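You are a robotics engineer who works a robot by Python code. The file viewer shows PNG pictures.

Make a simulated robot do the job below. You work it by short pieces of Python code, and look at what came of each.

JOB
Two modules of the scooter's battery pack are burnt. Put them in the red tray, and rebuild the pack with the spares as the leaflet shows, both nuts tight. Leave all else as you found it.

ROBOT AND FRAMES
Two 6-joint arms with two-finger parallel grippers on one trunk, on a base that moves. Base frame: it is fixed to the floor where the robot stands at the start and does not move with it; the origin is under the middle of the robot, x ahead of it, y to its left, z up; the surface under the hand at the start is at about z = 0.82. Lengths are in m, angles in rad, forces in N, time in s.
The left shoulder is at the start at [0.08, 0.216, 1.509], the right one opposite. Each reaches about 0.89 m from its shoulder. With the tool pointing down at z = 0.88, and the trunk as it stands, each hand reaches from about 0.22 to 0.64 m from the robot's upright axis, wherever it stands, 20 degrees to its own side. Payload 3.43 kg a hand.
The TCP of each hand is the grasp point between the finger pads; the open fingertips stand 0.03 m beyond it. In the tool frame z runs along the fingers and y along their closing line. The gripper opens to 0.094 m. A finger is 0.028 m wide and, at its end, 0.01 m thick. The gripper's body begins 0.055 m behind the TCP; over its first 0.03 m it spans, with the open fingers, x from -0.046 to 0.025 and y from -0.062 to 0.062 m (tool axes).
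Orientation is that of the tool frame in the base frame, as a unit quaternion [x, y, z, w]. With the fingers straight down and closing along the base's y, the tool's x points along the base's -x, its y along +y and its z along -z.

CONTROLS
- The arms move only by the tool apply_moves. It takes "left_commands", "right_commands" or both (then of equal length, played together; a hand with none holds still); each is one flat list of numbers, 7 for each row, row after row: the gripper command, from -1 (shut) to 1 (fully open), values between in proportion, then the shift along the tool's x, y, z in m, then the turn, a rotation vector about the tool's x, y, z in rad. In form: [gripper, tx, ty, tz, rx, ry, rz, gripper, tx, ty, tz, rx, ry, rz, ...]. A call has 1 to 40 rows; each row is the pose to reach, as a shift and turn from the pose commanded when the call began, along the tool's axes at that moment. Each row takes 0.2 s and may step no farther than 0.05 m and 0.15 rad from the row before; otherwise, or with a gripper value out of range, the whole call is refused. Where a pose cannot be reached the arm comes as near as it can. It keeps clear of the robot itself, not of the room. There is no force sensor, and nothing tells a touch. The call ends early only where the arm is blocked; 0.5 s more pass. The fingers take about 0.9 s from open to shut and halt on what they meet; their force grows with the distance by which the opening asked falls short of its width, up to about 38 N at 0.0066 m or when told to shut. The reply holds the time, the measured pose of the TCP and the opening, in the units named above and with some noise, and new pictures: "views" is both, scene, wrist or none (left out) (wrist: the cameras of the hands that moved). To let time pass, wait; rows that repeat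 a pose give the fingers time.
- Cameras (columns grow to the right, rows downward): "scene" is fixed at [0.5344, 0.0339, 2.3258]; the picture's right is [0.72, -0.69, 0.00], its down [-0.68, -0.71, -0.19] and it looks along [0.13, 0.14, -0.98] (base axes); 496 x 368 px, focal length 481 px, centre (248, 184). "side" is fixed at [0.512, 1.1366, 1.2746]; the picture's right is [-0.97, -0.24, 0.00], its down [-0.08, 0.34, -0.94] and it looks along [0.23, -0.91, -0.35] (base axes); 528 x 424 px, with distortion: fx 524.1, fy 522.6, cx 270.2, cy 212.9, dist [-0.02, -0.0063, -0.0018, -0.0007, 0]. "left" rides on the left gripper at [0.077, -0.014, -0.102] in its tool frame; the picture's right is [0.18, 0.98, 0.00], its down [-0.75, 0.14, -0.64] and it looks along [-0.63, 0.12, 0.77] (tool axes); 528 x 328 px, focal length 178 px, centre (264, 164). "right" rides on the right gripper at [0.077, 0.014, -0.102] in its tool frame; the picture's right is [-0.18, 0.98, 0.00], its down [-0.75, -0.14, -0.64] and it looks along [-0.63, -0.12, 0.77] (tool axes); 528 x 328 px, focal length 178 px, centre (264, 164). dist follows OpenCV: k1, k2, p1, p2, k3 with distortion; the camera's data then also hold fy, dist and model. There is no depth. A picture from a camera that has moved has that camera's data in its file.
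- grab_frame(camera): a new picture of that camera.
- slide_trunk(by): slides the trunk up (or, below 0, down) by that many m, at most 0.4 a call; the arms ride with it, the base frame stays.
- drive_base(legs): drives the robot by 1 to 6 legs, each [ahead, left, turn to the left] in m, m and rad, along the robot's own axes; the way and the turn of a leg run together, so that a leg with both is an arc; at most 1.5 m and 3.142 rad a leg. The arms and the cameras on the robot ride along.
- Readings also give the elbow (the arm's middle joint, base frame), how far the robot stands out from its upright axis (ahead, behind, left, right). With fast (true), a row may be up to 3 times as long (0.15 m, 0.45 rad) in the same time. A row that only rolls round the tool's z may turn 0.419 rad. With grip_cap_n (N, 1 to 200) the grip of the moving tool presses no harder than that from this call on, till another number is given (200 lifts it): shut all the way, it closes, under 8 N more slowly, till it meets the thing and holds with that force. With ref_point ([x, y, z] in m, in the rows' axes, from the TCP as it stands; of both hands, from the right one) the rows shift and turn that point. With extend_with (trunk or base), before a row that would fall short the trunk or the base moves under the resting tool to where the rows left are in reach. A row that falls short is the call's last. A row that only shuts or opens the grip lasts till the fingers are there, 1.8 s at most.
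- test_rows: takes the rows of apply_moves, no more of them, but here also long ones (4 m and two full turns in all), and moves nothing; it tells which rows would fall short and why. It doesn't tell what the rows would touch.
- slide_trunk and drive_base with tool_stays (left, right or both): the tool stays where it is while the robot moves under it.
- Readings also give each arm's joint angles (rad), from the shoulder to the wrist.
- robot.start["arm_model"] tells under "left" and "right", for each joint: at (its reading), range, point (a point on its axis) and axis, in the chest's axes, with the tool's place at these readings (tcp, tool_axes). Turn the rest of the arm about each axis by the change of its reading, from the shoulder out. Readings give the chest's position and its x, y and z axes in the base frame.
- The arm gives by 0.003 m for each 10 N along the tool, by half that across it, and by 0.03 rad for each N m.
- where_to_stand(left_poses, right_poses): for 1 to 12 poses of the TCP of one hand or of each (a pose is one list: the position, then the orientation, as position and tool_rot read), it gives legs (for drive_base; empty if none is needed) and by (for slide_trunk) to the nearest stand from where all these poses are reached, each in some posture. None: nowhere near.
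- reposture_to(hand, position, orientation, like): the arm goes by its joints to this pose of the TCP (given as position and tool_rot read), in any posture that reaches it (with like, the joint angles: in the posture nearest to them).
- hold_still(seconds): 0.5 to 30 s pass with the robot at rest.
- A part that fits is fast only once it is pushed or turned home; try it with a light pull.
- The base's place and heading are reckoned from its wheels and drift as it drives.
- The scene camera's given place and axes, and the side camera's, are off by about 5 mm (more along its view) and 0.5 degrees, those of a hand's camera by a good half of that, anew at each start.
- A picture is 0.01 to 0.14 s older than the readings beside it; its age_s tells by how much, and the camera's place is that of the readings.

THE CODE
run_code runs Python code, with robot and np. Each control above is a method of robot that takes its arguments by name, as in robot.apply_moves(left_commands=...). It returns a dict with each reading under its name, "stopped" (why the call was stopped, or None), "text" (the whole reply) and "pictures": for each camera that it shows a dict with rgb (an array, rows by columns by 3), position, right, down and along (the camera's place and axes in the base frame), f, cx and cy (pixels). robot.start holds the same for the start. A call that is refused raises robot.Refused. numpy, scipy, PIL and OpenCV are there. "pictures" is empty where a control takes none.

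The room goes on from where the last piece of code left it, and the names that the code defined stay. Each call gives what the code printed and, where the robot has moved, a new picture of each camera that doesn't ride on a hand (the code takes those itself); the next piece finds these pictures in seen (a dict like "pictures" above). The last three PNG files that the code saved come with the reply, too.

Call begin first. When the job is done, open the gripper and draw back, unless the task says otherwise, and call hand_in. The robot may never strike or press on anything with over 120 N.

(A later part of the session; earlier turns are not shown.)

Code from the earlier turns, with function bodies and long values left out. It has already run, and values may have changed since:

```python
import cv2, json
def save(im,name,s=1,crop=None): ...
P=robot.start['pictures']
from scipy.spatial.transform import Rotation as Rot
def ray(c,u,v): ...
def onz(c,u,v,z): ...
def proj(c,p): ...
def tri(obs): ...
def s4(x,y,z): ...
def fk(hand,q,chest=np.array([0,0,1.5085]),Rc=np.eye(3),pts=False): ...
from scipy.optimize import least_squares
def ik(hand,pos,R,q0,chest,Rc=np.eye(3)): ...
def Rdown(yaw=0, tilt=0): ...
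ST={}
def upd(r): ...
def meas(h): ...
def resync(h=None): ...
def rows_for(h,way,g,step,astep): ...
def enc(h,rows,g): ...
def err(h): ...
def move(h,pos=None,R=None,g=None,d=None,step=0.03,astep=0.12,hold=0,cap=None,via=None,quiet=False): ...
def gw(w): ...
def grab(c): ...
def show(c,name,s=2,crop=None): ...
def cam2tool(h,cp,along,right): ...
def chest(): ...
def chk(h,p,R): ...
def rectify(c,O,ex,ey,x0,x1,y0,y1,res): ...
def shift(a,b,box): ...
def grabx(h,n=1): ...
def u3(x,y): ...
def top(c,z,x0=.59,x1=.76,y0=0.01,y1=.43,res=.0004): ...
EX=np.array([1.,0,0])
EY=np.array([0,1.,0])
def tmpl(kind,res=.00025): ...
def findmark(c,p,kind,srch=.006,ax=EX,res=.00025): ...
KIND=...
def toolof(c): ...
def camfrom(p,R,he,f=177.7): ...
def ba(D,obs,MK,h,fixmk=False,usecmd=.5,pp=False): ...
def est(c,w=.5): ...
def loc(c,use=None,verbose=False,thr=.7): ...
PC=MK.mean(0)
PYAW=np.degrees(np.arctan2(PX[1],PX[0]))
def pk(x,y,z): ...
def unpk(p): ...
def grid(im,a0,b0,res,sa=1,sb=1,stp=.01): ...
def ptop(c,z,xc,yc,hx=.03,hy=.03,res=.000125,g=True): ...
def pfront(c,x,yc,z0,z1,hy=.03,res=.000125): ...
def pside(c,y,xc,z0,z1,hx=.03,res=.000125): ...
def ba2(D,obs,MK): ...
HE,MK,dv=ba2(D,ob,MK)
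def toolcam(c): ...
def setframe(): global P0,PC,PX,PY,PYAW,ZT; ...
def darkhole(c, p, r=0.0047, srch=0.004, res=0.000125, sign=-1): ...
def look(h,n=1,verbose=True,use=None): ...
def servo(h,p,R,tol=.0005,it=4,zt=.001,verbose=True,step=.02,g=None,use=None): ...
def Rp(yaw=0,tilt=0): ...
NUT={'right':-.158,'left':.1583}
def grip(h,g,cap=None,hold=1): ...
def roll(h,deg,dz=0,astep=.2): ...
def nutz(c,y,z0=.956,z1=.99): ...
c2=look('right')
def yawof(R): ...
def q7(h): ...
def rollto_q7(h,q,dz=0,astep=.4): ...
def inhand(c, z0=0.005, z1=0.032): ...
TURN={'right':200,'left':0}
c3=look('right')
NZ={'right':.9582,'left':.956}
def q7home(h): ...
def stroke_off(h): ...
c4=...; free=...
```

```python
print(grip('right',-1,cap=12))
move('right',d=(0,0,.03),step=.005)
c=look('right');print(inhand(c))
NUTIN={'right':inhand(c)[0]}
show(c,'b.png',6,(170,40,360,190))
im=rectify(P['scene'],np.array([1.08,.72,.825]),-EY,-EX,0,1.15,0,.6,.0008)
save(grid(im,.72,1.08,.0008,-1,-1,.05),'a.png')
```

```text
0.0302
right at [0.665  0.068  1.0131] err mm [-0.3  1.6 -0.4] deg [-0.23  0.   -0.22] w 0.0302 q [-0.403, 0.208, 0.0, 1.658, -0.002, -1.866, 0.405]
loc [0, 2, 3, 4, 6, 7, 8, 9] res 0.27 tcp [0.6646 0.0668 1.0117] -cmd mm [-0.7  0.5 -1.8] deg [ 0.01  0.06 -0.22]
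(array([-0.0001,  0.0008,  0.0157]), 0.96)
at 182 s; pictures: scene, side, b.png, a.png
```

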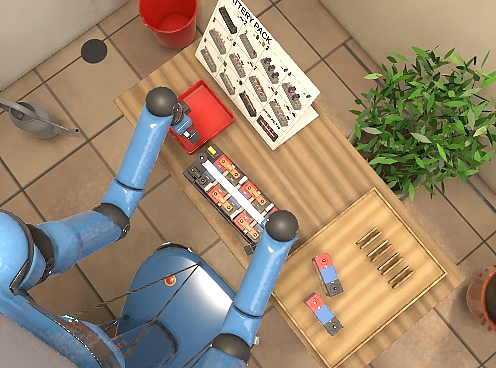

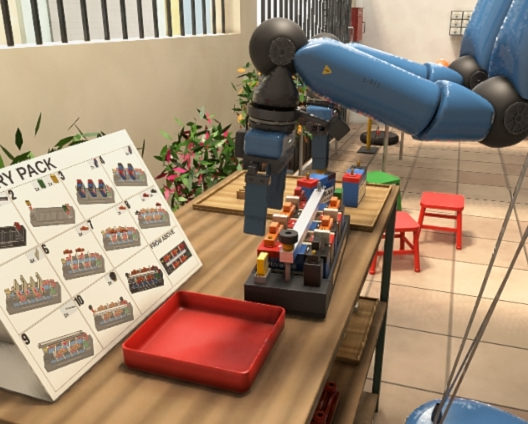

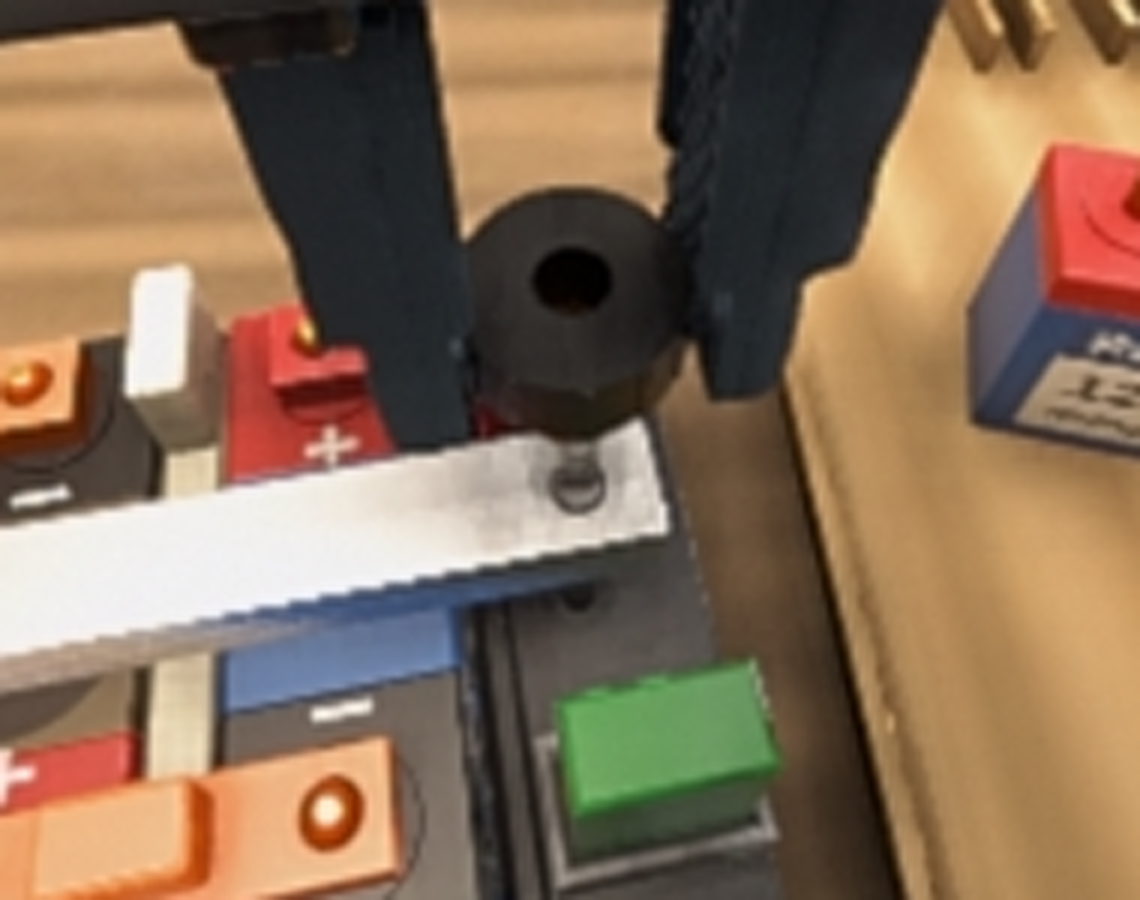

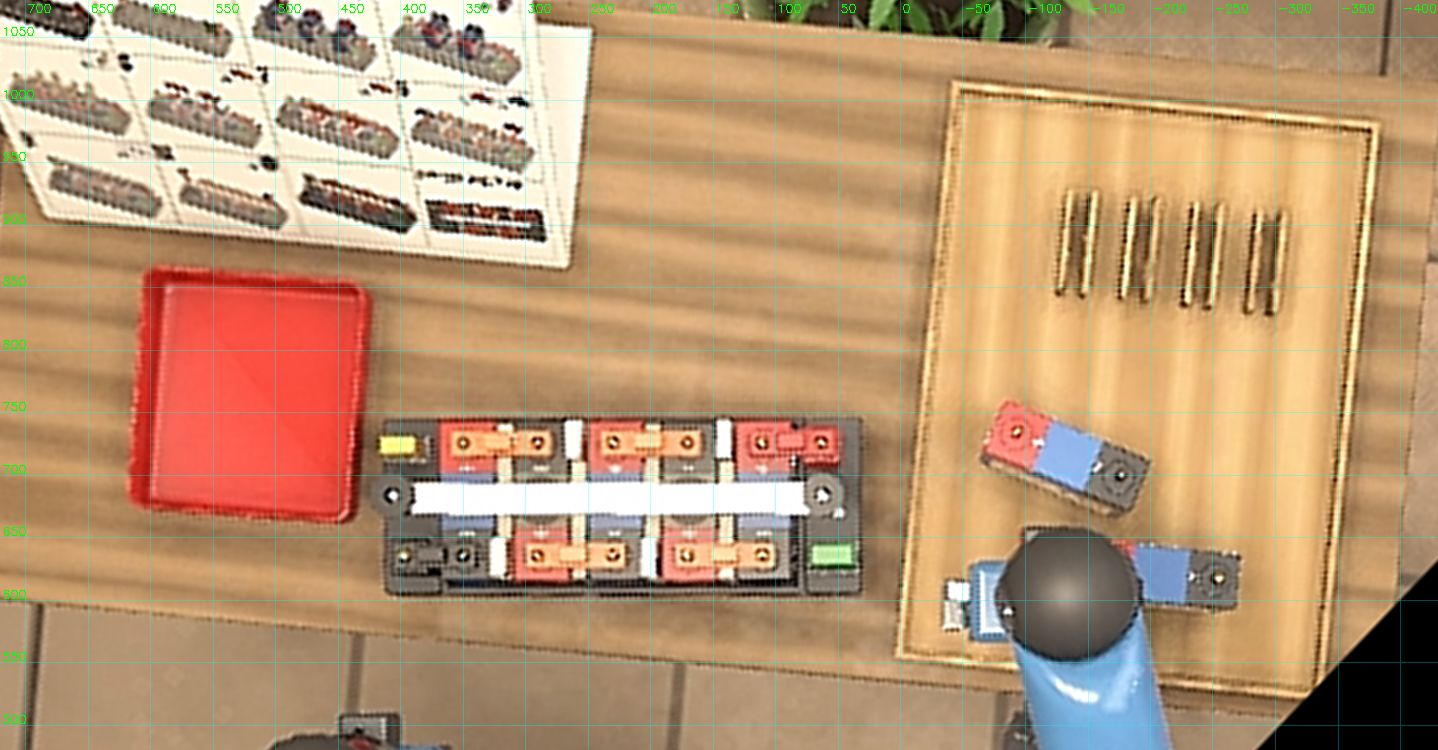

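```python
move('right',d=(0,0.04,.01))
r=upd(robot.drive_base(legs=[[0.05,-0.03,0]]));print(r['stopped'],ST['robot x, y, heading'],ST['chest position'],ST['chest axes'])
upd(robot.hold_still(seconds=1));resync()
move('left',(0.68,0.47,1.03),Rdown(0))
DD=[]
for p,yaw in [((.69,.10,1.02),0),((.69,.17,1.02),0),((.69,.22,1.02),0),((.69,.17,1.02),45),((.67,.17,1.02),90),((.69,.15,1.02),-45),((.67,.13,1.02),-90)]:
    move('right',p,Rdown(yaw),astep=.15);DD.append(grabx('right'))
def refit(D,use,srch=.007,apply=True):
    global MK
    ob=[];T=[est(c) for c in D]
    for k,c in enumerate(D):
        cam=camfrom(*T[k],HE[c['h']]);cam['rgb']=c['rgb']
        for j in use:
            o=findmark(cam,MK[j],KIND[j],srch)
            if o and o[1]>.75: ob.append((k,j,o[0]))
    C=MK.mean(0)
    def mkf(x): return (MK-C)@Rot.from_euler('z',x[3]).as_matrix().T+C+x[:3]
    def f(x):
        mk=mkf(x);dv=x[4:].reshape(-1,6)
        cams=[camfrom(T[k][0]+dv[k,:3],Rot.from_rotvec(dv[k,3:]).as_matrix()@T[k][1],HE[D[k]['h']]) for k in range(len(D))]
        return np.r_[np.concatenate([(proj(cams[k],mk[j])-uv)/.12 for k,j,uv in ob]),(dv[:,:3]/.0007).ravel(),(dv[:,3:]/.0015).ravel(),x[2]/.0005]
    s=least_squares(f,np.zeros(4+6*len(D)),loss='soft_l1',x_scale=.001)
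    print(len(ob),'obs; shift mm',s.x[:3]*1e3,'deg',np.degrees(s.x[3]),'rms',(s.fun[:2*len(ob)]*.12).std());print((s.x[4:].reshape(-1,6)[:,:3]*1e3).round(1).tolist())
    if apply: MK=mkf(s.x);setframe()
refit(DD,range(10));print(PC,PYAW)
```

```text
right at [0.6637 0.1077 1.0245] err mm [-1.6  1.3  1. ] deg [-0.23  0.   -0.22] w 0.0302 q [-0.49, 0.26, 0.0, 1.623, -0.002, -1.883, 0.492]
None [0.243, 0.0896, -0.003] [0.2466, 0.0859, 1.5087] [[1.0, -0.0024, -0.0029], [0.0024, 1.0, 0.0015], [0.0029, -0.0015, 1.0]]
left at [0.6806 0.4684 1.0299] err mm [ 0.6 -1.6 -0.1] deg [ 0.11 -0.11 -0.11] w 0.0941 q [0.433, 0.127, 0.0, 1.815, -0.002, -1.941, -0.435]
right at [0.6907 0.0998 1.0205] err mm [ 0.7 -0.2  0.5] deg [-0.    0.34 -0.23] w 0.0302 q [-0.553, 0.23, 0.0, 1.648, 0.005, -1.881, 0.555]
right at [0.6896 0.1701 1.0202] err mm [-0.4  0.1  0.2] deg [-0.    0.34 -0.23] w 0.0302 q [-0.677, 0.34, 0.0, 1.491, 0.005, -1.834, 0.681]
right at [0.6915 0.2185 1.0201] err mm [ 1.5 -1.5  0.1] deg [ 0.11  0.34 -0.23] w 0.0302 q [-0.754, 0.438, 0.0, 1.342, 0.005, -1.78, 0.756]
right at [0.6919 0.168  1.0192] err mm [ 1.9 -2.  -0.8] deg [-0.09  0.21 -0.08] w 0.0302 q [-0.677, 0.346, 0.0, 1.482, 0.002, -1.831, -0.11]
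right at [0.6704 0.1694 1.0179] err mm [ 0.4 -0.6 -2.1] deg [-0.16  0.16 -0.16] w 0.0302 q [-0.707, 0.3, 0.0, 1.546, 0.0, -1.848, -0.864]
right at [0.6919 0.1486 1.0199] err mm [ 1.9 -1.4 -0.1] deg [ 0.24  0.27 -0.18] w 0.0302 q [-0.639, 0.311, 0.0, 1.534, 0.007, -1.845, 1.426]
right at [0.6694 0.13   1.0201] err mm [-0.6  0.   0.1] deg [ 0.16  0.32 -0.16] w 0.0302 q [-0.635, 0.232, 0.0, 1.646, 0.005, -1.88, 2.21]
50 obs; shift mm [0.267  1.0434 0.1604] deg 0.06372358313926194 rms 0.05844167419759732
[[-0.5, 0.5, 0.2], [-0.3, -0.1, -0.1], [0.1, -0.8, 0.3], [0.8, -0.9, 0.2], [0.2, 0.4, -1.3], [0.1, -0.1, -0.1], [-0.2, 0.7, -0.3]]
[0.6669 0.2254 0.9114] -0.40005939190611106
at 199 s; pictures: scene, side
```

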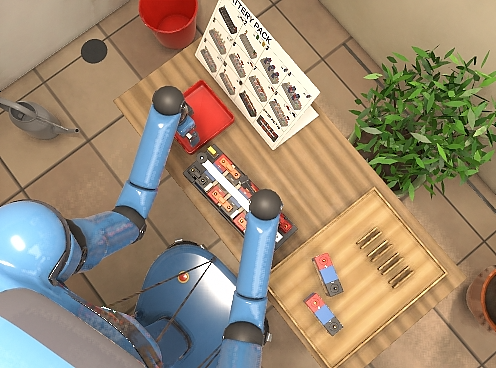

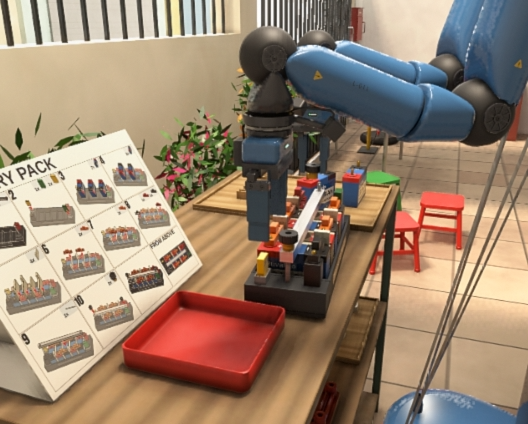

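```python
CT=[]
for p,yaw in [((.80,.10,1.02),0),((.84,.06,1.02),0),((.80,.0,1.03),-90),((.78,-.08,1.03),0),((.84,-.2,1.02),0),((.80,-.2,1.02),-60),((.72,-.15,1.03),0),((.68,-.15,1.03),-45)]:
    move('right',p,Rdown(yaw),astep=.15,quiet=True);CT.append(look('right',2))
def sweep(cs,x0,x1,y0,y1,zs,res=.001):
    out=[]
    for z in zs:
        ims=[]
        for c in cs:
            g=rectify(c,np.array([x0,y0,z]),EX,EY,0,x1-x0,0,y1-y0,res).astype(np.float32).mean(2)
            g=cv2.GaussianBlur(g,(0,0),1)-cv2.GaussianBlur(g,(0,0),8);g=g[6:-6,6:-6];ims.append((g-g.mean())/g.std())
        out.append(np.mean([(a*b).mean() for i,a in enumerate(ims) for b in ims[:i]]))
    out=np.array(out);return zs[out.argmax()],out.max()
zs=np.arange(.805,.84,.0005)
print(sweep([CT[0],CT[1]],.78,.86,.12,.22,zs),sweep([CT[0],CT[1]],.78,.85,-.01,.04,zs))
for c,n in zip((CT[3],CT[4],CT[6]),'abc'): show(c,n+'.png',3,(0,0,528,220))
```

```text
loc [] res None tcp [0.8003 0.0989 1.0193] -cmd mm [ 0.3 -1.1 -0.7] deg [ 0.13  0.13 -0.  ]
loc [] res None tcp [0.841  0.06   1.0196] -cmd mm [ 1.   0.  -0.4] deg [ 0.13  0.09 -0.02]
loc [] res None tcp [ 0.8002 -0.0003  1.0286] -cmd mm [ 0.2 -0.3 -1.4] deg [0.06 0.03 0.13]
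loc [] res None tcp [ 0.7812 -0.081   1.029 ] -cmd mm [ 1.2 -1.  -1. ] deg [ 0.16  0.16 -0.14]
loc [] res None tcp [ 0.8402 -0.2008  1.0194] -cmd mm [ 0.2 -0.8 -0.6] deg [0.09 0.16 0.11]
loc [] res None tcp [ 0.7994 -0.2005  1.0191] -cmd mm [-0.6 -0.5 -0.9] deg [ 0.08 -0.05  0.04]
loc [] res None tcp [ 0.7213 -0.1538  1.0254] -cmd mm [ 1.3 -3.8 -4.6] deg [ 0.09  0.13 -0.24]
loc [] res None tcp [ 0.68   -0.1503  1.0284] -cmd mm [ 0.  -0.3 -1.6] deg [ 0.18  0.07 -0.12]
(np.float64(0.8199999999999984), np.float32(0.99151146)) (np.float64(0.8199999999999984), np.float32(0.9451211))
at 214 s; pictures: scene, side, a.png, b.png, c.png
```

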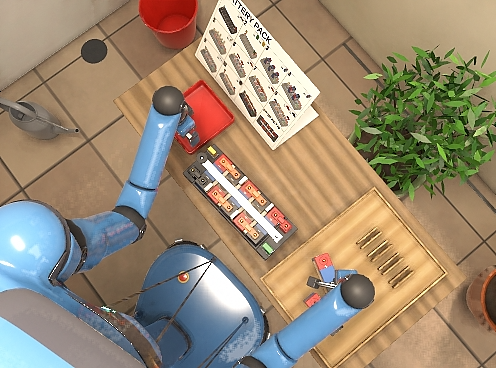

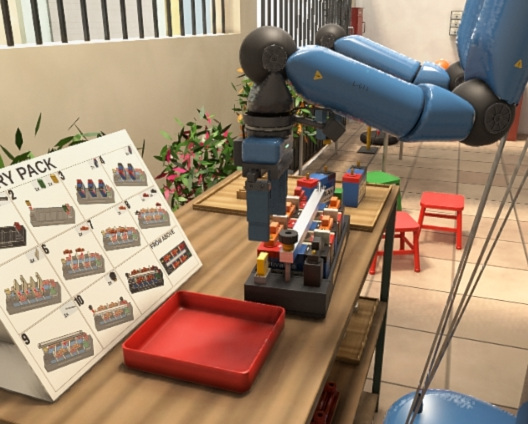

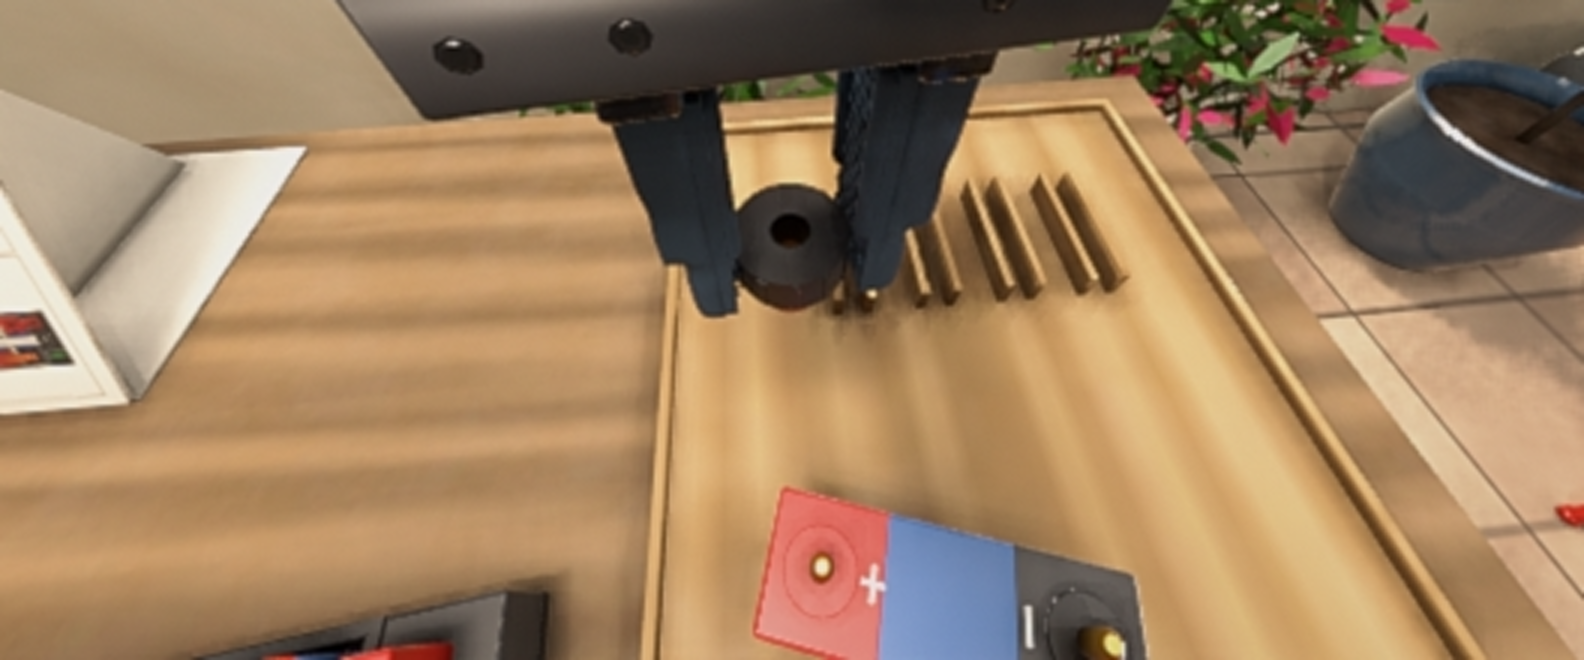

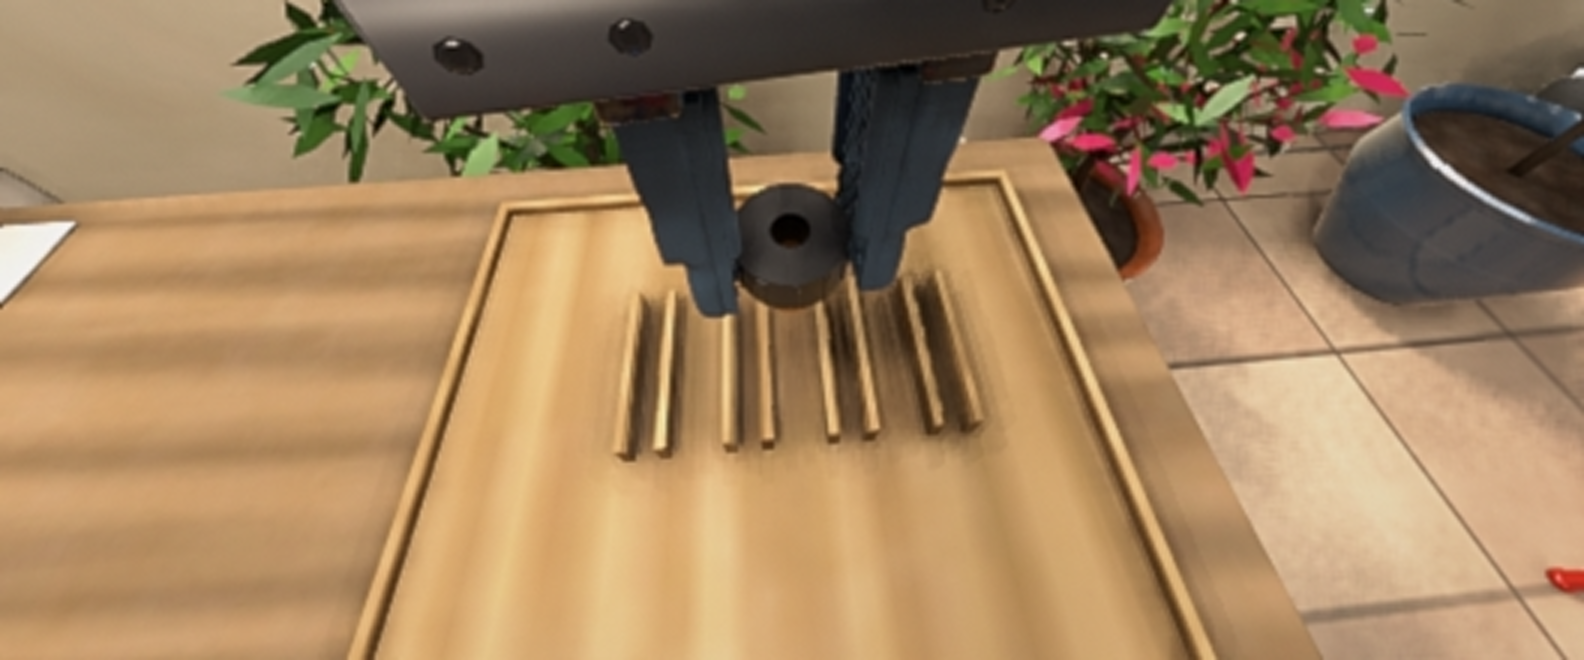

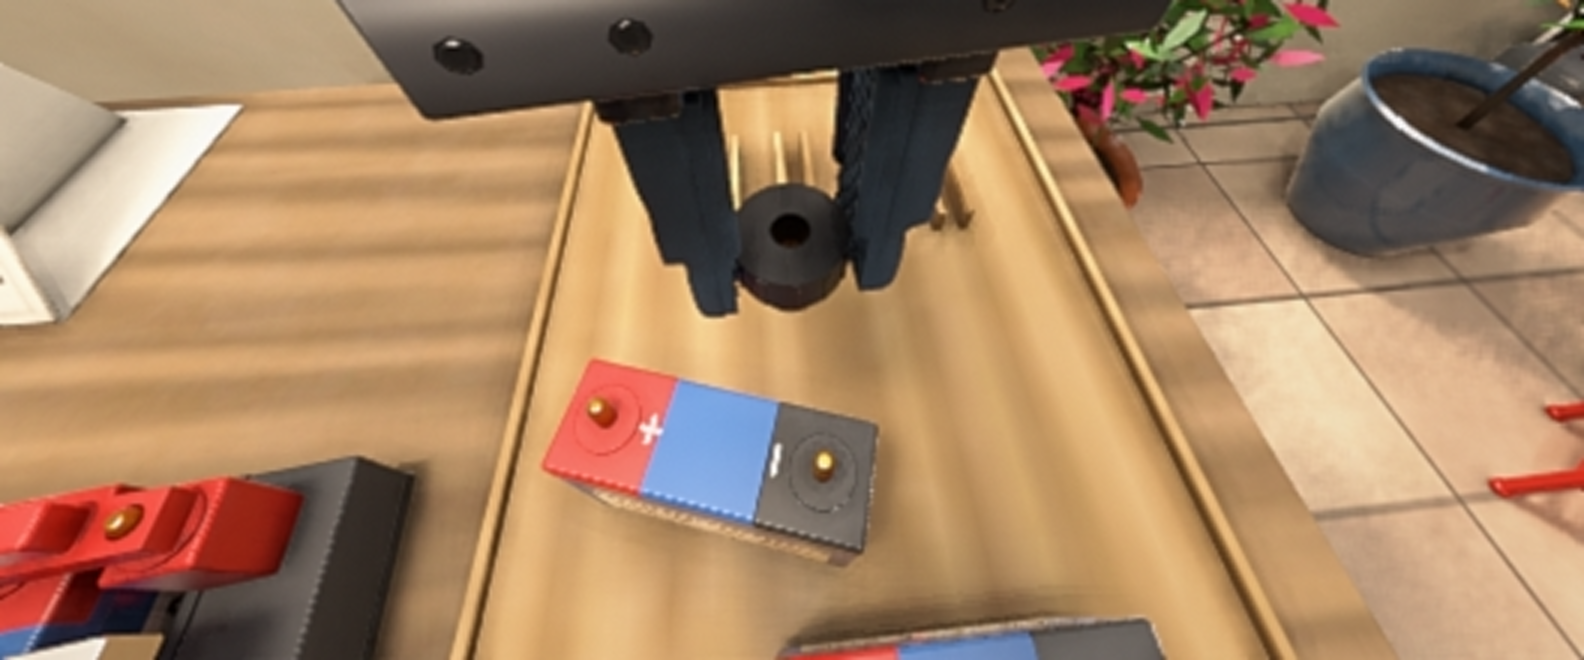

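```python
print(sweep([CT[3],CT[4]],.78,.82,-.32,-.16,zs),sweep([CT[3],CT[6]],.75,.82,-.32,-.22,zs),sweep([CT[4],CT[5]],.77,.82,-.26,-.12,zs))
print('plus',tri([(CT[3],*u3(873,585)),(CT[6],*u3(651,429))]),'minus',tri([(CT[3],*u3(1029,626)),(CT[6],*u3(776,460))]))
print('spare bottom corner',onz(CT[6],*u3(850,562),.826))
def wtop(c,z,xc,yc,hx,hy,res=.00025,stp=.01):
    im=rectify(c,np.array([xc+hx,yc+hy,z]),-EY,-EX,0,2*hy-1e-9,0,2*hx-1e-9,res)
    return grid(im,yc+hy,xc+hx,res,-1,-1,stp)
save(np.vstack([wtop(CT[i],.845,.875,-.21,.06,.11,.0002) for i in (3,4)]),'a.png')
save(np.vstack([wtop(CT[i],.845,.875,-.21,.06,.11,.0002) for i in (2,5)]),'b.png')
show(CT[7],'c.png',3,(0,0,528,220))
```

```text
(np.float64(0.8259999999999977), np.float32(0.93951124)) (np.float64(0.8364999999999966), np.float32(0.48374638)) (np.float64(0.8319999999999971), np.float32(0.96393025))
plus (array([ 0.7098, -0.0946,  0.9028]), [array([-0.6,  1.5]), array([ 0.8, -1.2])]) minus (array([ 0.6902, -0.1404,  0.9033]), [array([-0.3,  1.2]), array([ 0.5, -0.9])])
spare bottom corner [ 0.6596 -0.1675  0.826 ]
at 214 s; pictures: a.png, b.png, c.png
```

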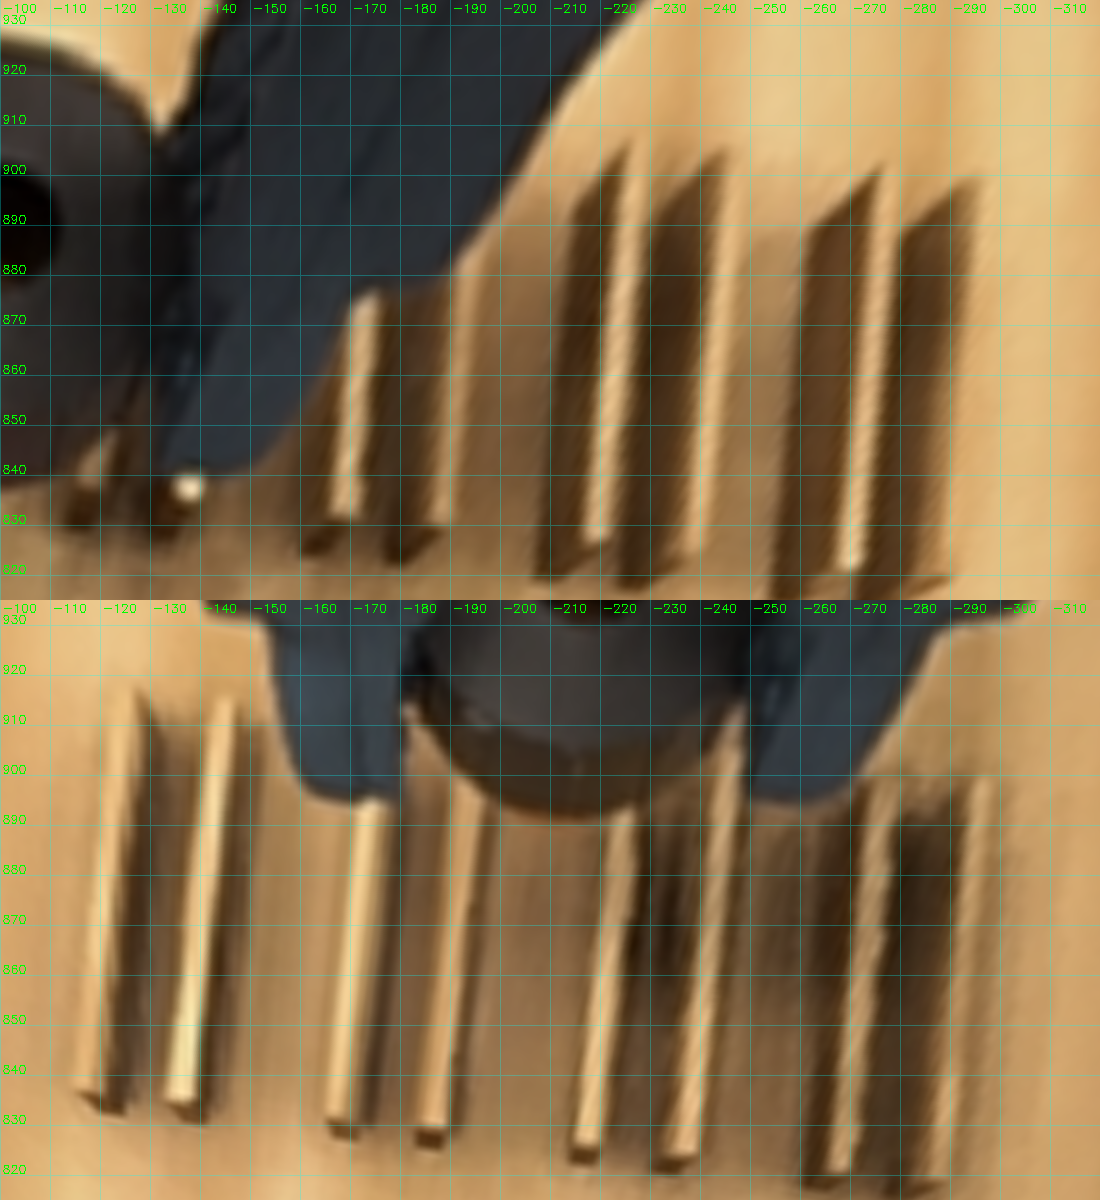

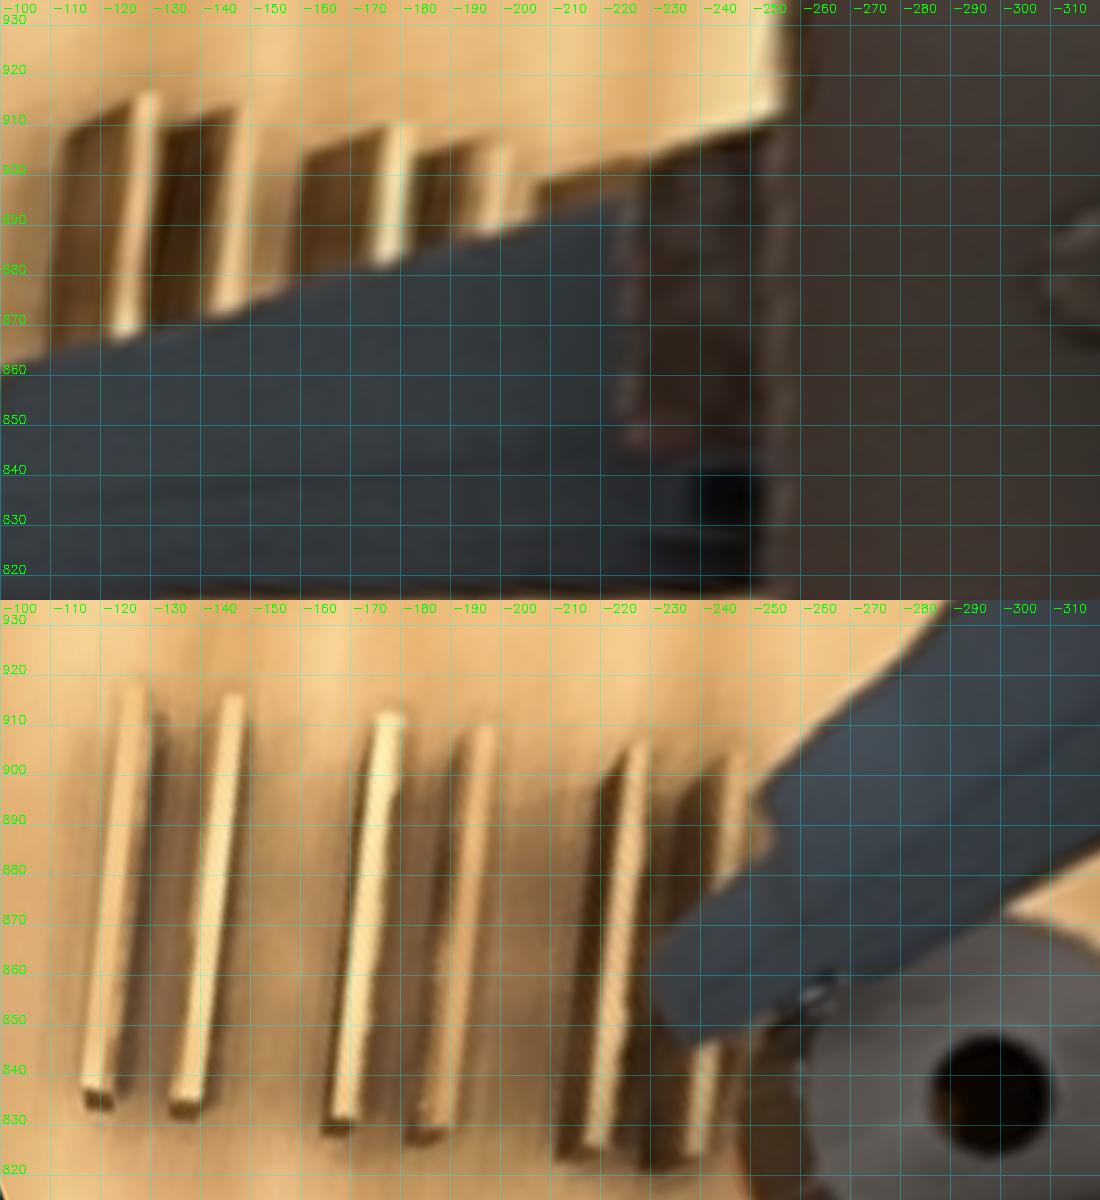

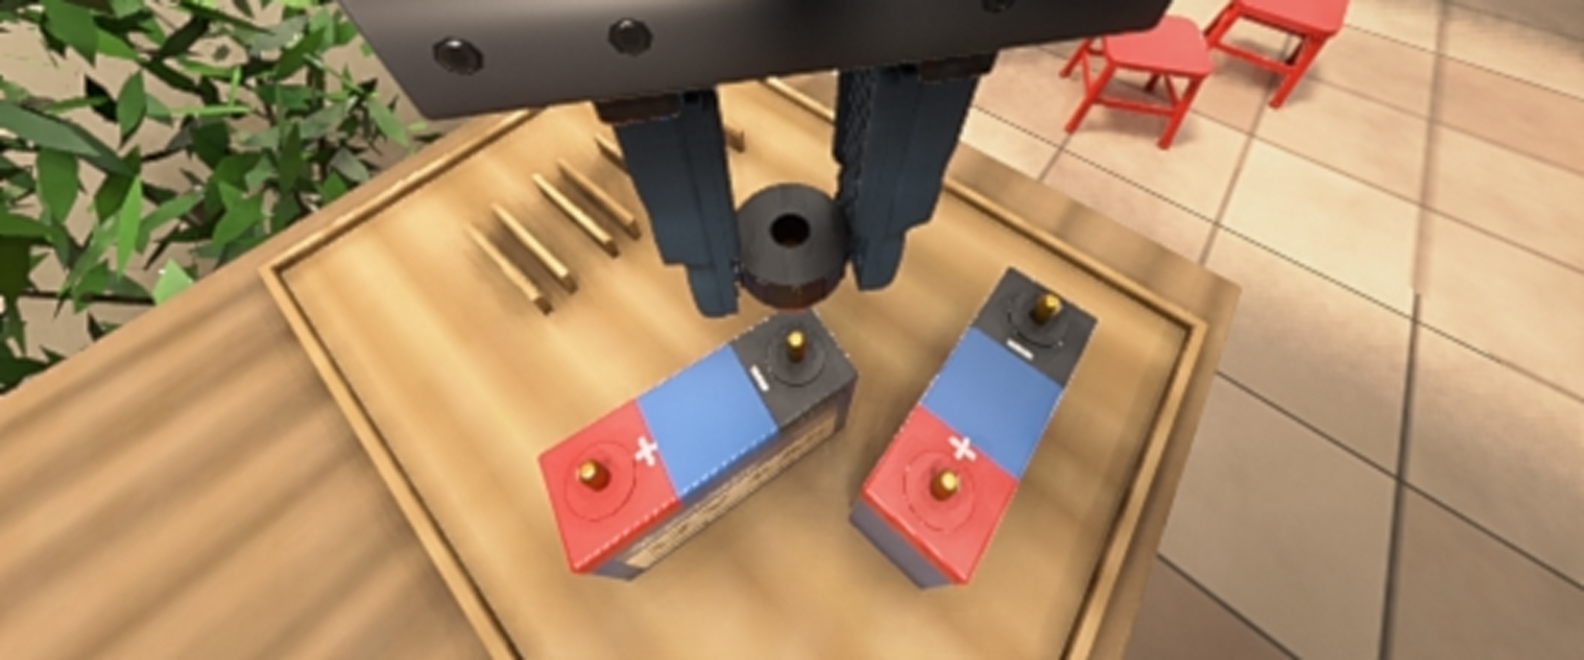

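```python
move('right',(.795,-.07,1.0),Rp(0))
move('right',(.795,-.07,.88),step=.015)
grip('right',-1,cap=2.5)
c0=look('right');print(inhand(c0))
move('right',(.795,-.07,.867),step=.002)
c1=look('right');print(inhand(c1))
show(c1,'a.png',3,(0,0,528,220))
```

```text
right at [ 0.796  -0.0715  0.9995] err mm [ 1.  -1.5 -0.5] deg [0.46 0.23 0.06] w 0.0302 q [-0.117, 0.351, 0.0, 1.408, 0.007, -1.763, 0.122]
right at [ 0.7971 -0.0698  0.8793] err mm [ 2.1  0.2 -0.7] deg [ 0.34  0.23 -0.06] w 0.0302 q [-0.119, 0.405, 0.0, 0.944, 0.007, -1.351, 0.122]
loc [] res None tcp [ 0.7959 -0.0706  0.8789] -cmd mm [ 0.9 -0.6 -1.1] deg [ 0.21  0.19 -0.05]
(array([-0.0002,  0.0011,  0.0153]), 0.95)
right at [ 0.7962 -0.07    0.8697] err mm [1.2 0.  2.7] deg [ 0.23 -0.    0.06] w 0.0306 q [-0.119, 0.417, 0.0, 0.892, 0.005, -1.307, 0.122]
loc [] res None tcp [ 0.7954 -0.0706  0.8671] -cmd mm [ 0.4 -0.6  0.1] deg [0.18 0.04 0.04]
(array([-0.0002,  0.0008,  0.0133]), 0.91)
at 222 s; pictures: scene, side, a.png
```

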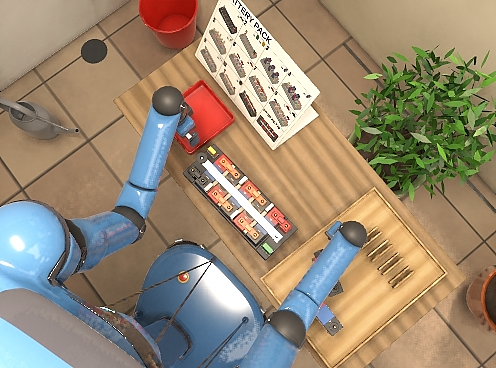

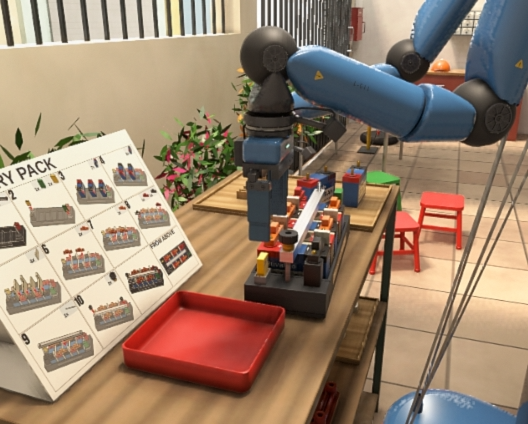

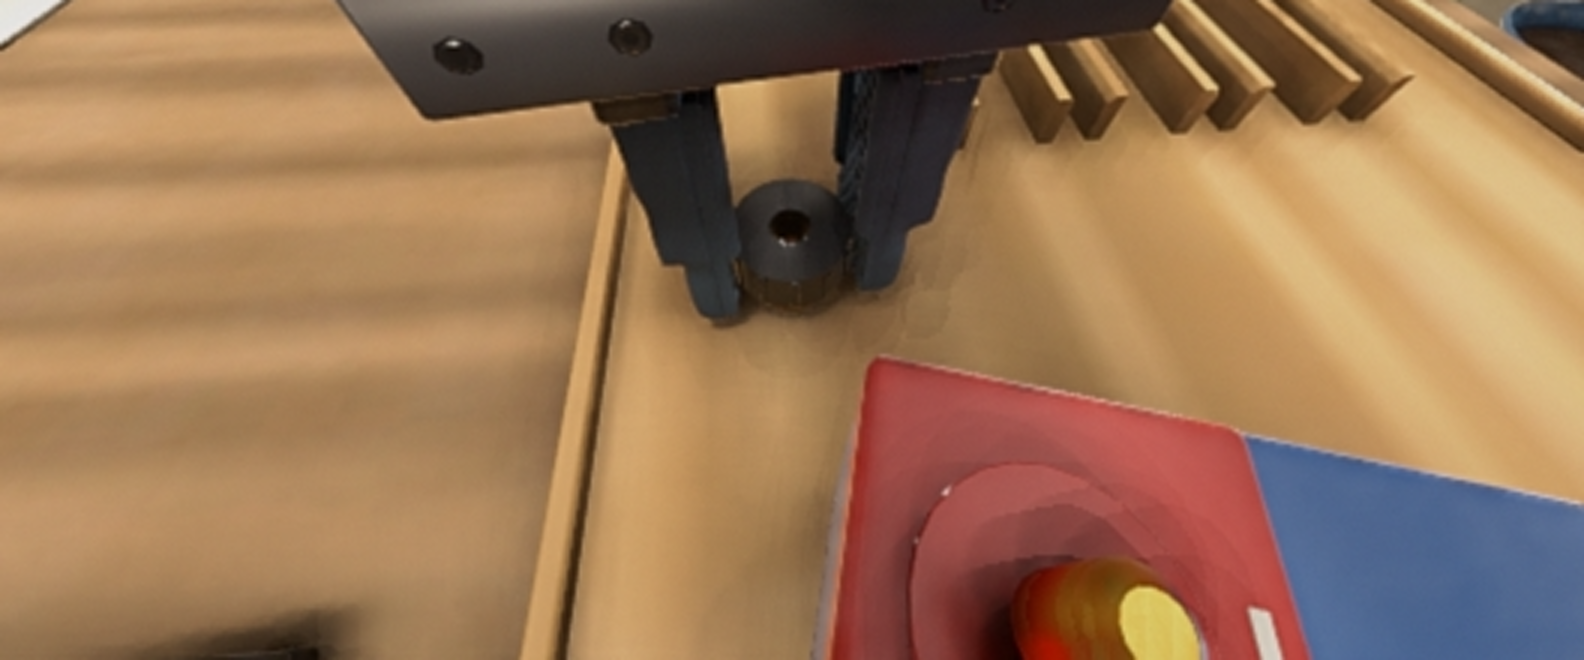

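```python
grip('right',gw(.044))
move('right',d=(0,0,.03),step=.01,quiet=True)
c=look('right');X,s=darkhole(c,np.array([.795,-.07,.854]));print(X,s);PARK={'nutR':X}
move('right',(.795,-.07,1.02))
h='left';y=NUT[h]
grip(h,gw(.044))
c=servo(h,pk(0,y,1.0),Rp(0));print(nutz(c,y))
c=servo(h,pk(0,y,.972),Rp(0),step=.01);print(nutz(c,y))
show(c,'a.png',3,(0,0,528,220))
```

```text
loc [] res None tcp [ 0.7955 -0.0706  0.8958] -cmd mm [ 0.5 -0.6 -1.2] deg [ 0.2   0.05 -0.02]
[ 0.7964 -0.07    0.854 ] 0.952453
right at [ 0.7952 -0.0731  1.0209] err mm [ 0.2 -3.1  0.9] deg [ 0.34 -0.12  0.06] w 0.0439 q [-0.113, 0.353, 0.0, 1.475, 0.005, -1.826, 0.119]
  servo 2 marks, err mm [-1.  1. -1.] deg [ 0.17 -0.    0.14]
  servo 2 marks, err mm [ 0.3 -0.8 -0.2] deg [ 0.15 -0.01  0.03]
  servo 2 marks, err mm [ 0.1 -0.7  0.8] deg [ 0.17 -0.02  0.1 ]
  servo 2 marks, err mm [-0.3  0.1  0.5] deg [0.11 0.01 0.13]
(array([0.0001, 0.1576, 0.9571]), 0.99)
  servo 2 marks, err mm [-0.9  1.5  0.5] deg [ 0.15 -0.    0.11]
  servo 2 marks, err mm [0.2 0.1 0.4] deg [ 0.16 -0.01  0.12]
(array([0.0001, 0.1578, 0.957 ]), 0.98)
at 231 s; pictures: scene, side, a.png
```

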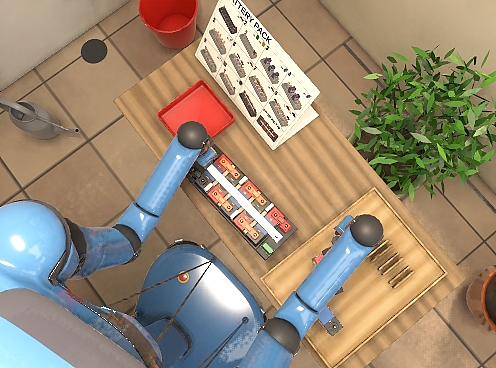

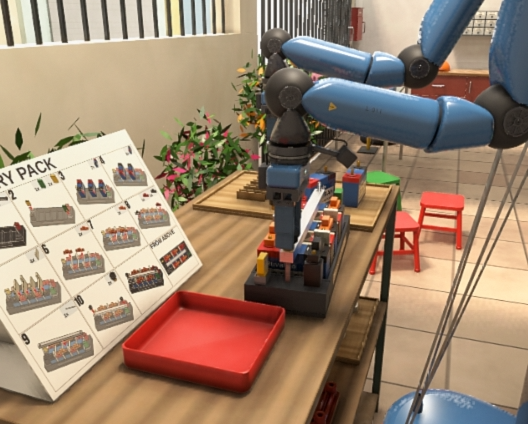

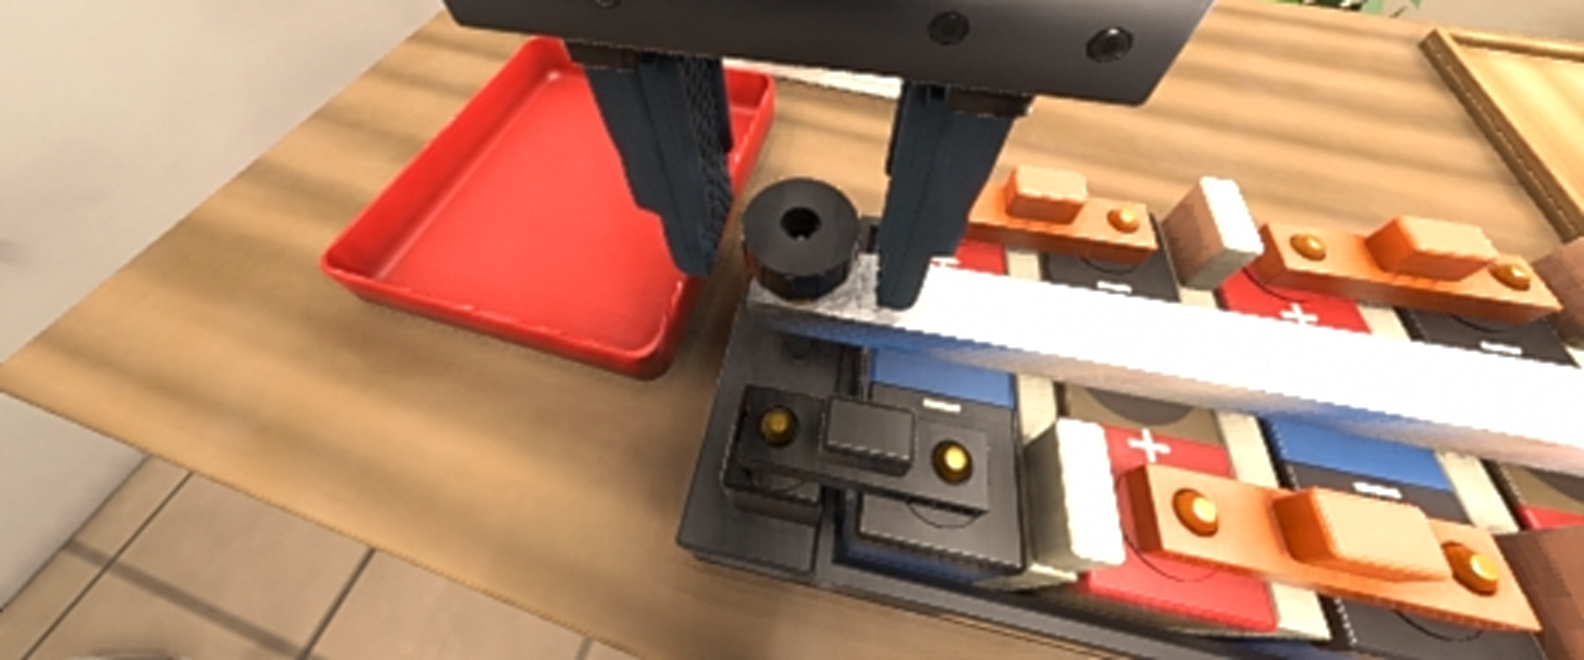

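```python
NZ['left']=.957;NZ0={'left':.957,'right':.9564};NUT['left']=.158;NUT['right']=-.1577
def q7home(h): return -ST[h+'_joint angles'][0]
for i in range(6):
    free,c4=stroke_off('left')
    if free:break
print(free);show(c4,'b.png',6,(170,60,360,190))
```

```text
turn 333 w 0.0282 err [ 1.  -1.3 -2.2] nut (array([0.    , 0.1578, 0.9582]), 0.98) pulled (array([0.    , 0.1578, 0.958 ]), 0.97) tcp [0.6679 0.3835 0.9801] 2
turn 665 w 0.0298 err [-0.7  1.1  0.7] nut (array([0.0001, 0.1576, 0.9592]), 0.98) pulled (array([0.    , 0.1577, 0.9594]), 0.98) tcp [0.6675 0.3835 0.9788] 2
turn 998 w 0.0289 err [ 1.3 -0.7 -0.1] nut (array([0.    , 0.1578, 0.9604]), 0.98) pulled (array([0.    , 0.1579, 0.9609]), 0.97) tcp [0.6683 0.3836 0.982 ] 2
turn 1330 w 0.029 err [ 1.2 -0.8 -1. ] nut (array([0.    , 0.1578, 0.9617]), 0.98) pulled (array([0.    , 0.1578, 0.9618]), 0.96) tcp [0.6682 0.3835 0.9826] 2
turn 1662 w 0.0298 err [0.5 0.2 0.2] nut (array([-0.    ,  0.158 ,  0.9625]), 0.97) pulled (array([0.0001, 0.1571, 0.9692]), 0.98) tcp [0.6681 0.3829 0.9853] 2
True
at 322 s; pictures: scene, side, b.png
```

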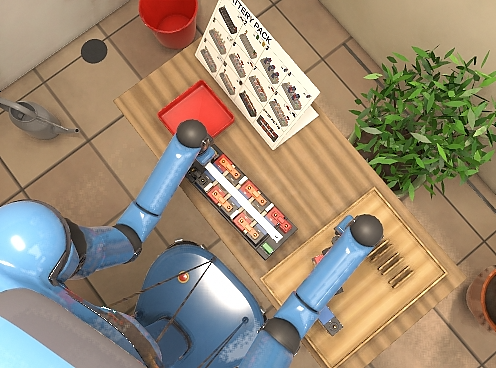

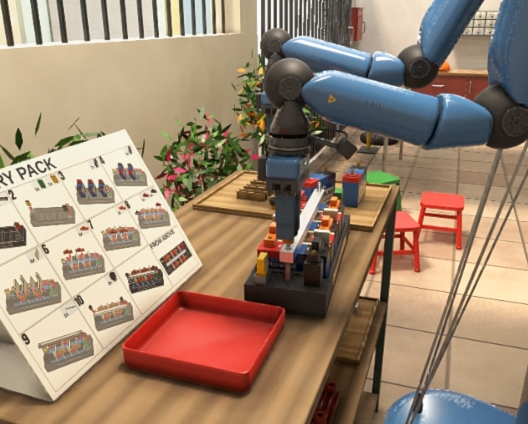

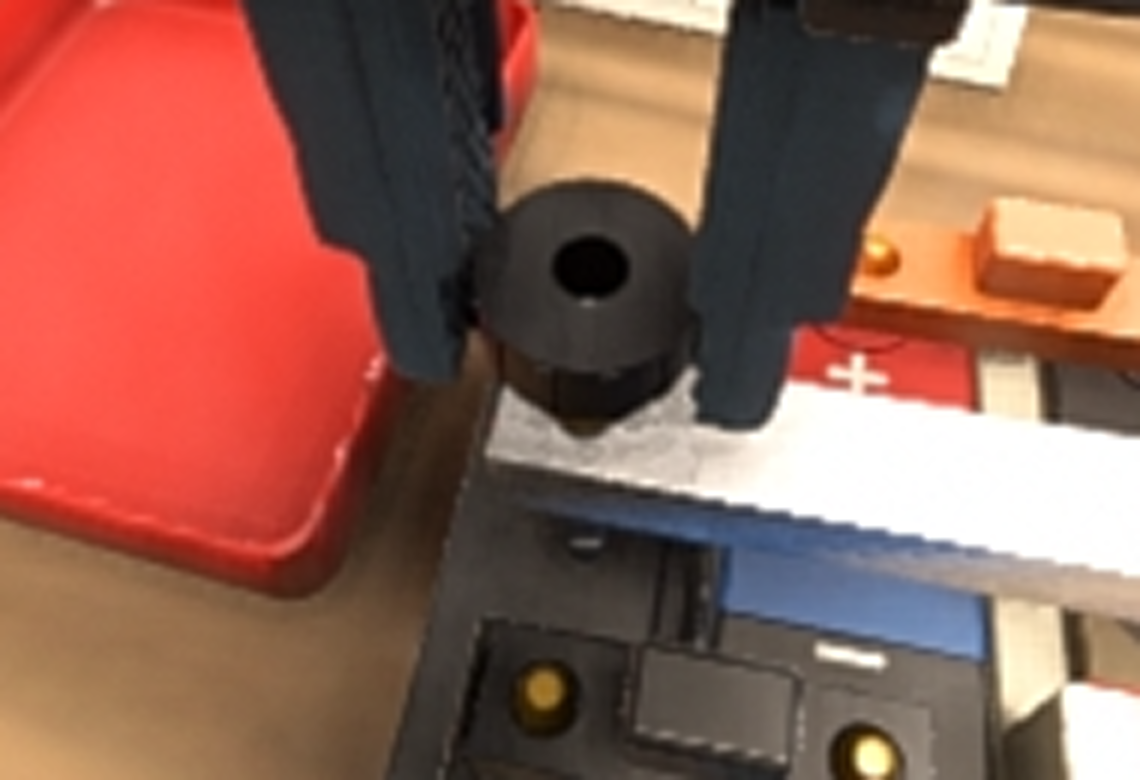

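```python
h='left'
print(grip(h,-1,cap=12))
move(h,d=(0,0,.03),step=.005)
c=look(h);ih=inhand(c);print(ih)
move(h,(.80,.385,1.0),Rp(-90))
move(h,(.80,.385,.875),step=.015)
grip(h,-1,cap=2.5)
c0=look(h);print(inhand(c0))
move(h,(.80,.385,.848+ih[0][2]-.002),step=.002)
c1=look(h);print(inhand(c1))
grip(h,gw(.044))
move(h,d=(0,0,.03),step=.01,quiet=True)
c=look(h);X,s=darkhole(c,np.array([.80,.385,.848]));print(X,s);PARK['nutL']=X
show(c,'a.png',3,(0,0,528,220))
move(h,(.80,.385,1.0))
c=servo(h,pk(0,0,1.0),Rp(90),g=gw(.032))
show(c,'b.png',3,(0,0,528,220))
```

```text
0.0302
left at [0.6686 0.3826 1.0153] err mm [ 0.6 -0.8  0.4] deg [ 0.11 -0.11 -0.12] w 0.0302 q [0.227, 0.017, 0.0, 1.901, 0.002, -1.916, -0.229]
loc [0, 1, 2, 3, 4, 5, 6, 8] res 0.21 tcp [0.6677 0.3832 1.0147] -cmd mm [-0.3 -0.2 -0.1] deg [-0.    0.08 -0.12]
(array([-0.    , -0.0002,  0.0162]), 0.98)
left at [0.7994 0.385  0.9997] err mm [-0.6  0.  -0.3] deg [-0.16 -0.16 -0.09] w 0.0302 q [0.169, 0.365, 0.0, 1.389, 0.002, -1.754, -1.749]
left at [0.7992 0.3841 0.8745] err mm [-0.8 -0.9 -0.5] deg [-0.16 -0.16 -0.09] w 0.0302 q [0.169, 0.428, 0.0, 0.888, 0.003, -1.314, -1.747]
loc [] res None tcp [0.8003 0.3845 0.8737] -cmd mm [ 0.3 -0.5 -1.3] deg [ 0.16  0.06 -0.05]
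(array([-0.0001, -0.0004,  0.016 ]), 0.98)
left at [0.7996 0.3843 0.8641] err mm [-0.4 -0.7  1.9] deg [ 0.08  0.08 -0.09] w 0.0307 q [0.168, 0.459, 0.0, 0.805, -0.005, -1.265, -1.744]
loc [] res None tcp [0.8006 0.3859 0.8633] -cmd mm [0.6 0.9 1.2] deg [ 0.12  0.01 -0.01]
(array([-0.    , -0.0002,  0.0158]), 0.98)
loc [] res None tcp [0.8    0.3858 0.8926] -cmd mm [0.  0.8 0.4] deg [ 0.12  0.04 -0.04]
[0.8018 0.3859 0.848 ] 0.98005587
left at [0.7984 0.3824 0.9986] err mm [-1.6 -2.6 -1.4] deg [ 0.08  0.08 -0.09] w 0.0437 q [0.164, 0.363, 0.0, 1.389, -0.005, -1.754, -1.742]
  servo 6 marks, err mm [-0.8 -0.3  0.8] deg [0.2  0.05 0.13]
  servo 6 marks, err mm [0.5 0.7 0.3] deg [0.14 0.12 0.01]
  servo 6 marks, err mm [-0.3 -0.9  0.7] deg [ 0.16  0.09 -0.01]
  servo 6 marks, err mm [ 0.7 -0.1 -0.7] deg [0.14 0.13 0.  ]
  servo 6 marks, err mm [ 0.6 -0.1 -0.6] deg [0.15 0.11 0.02]
at 344 s; pictures: scene, side, a.png, b.png
```

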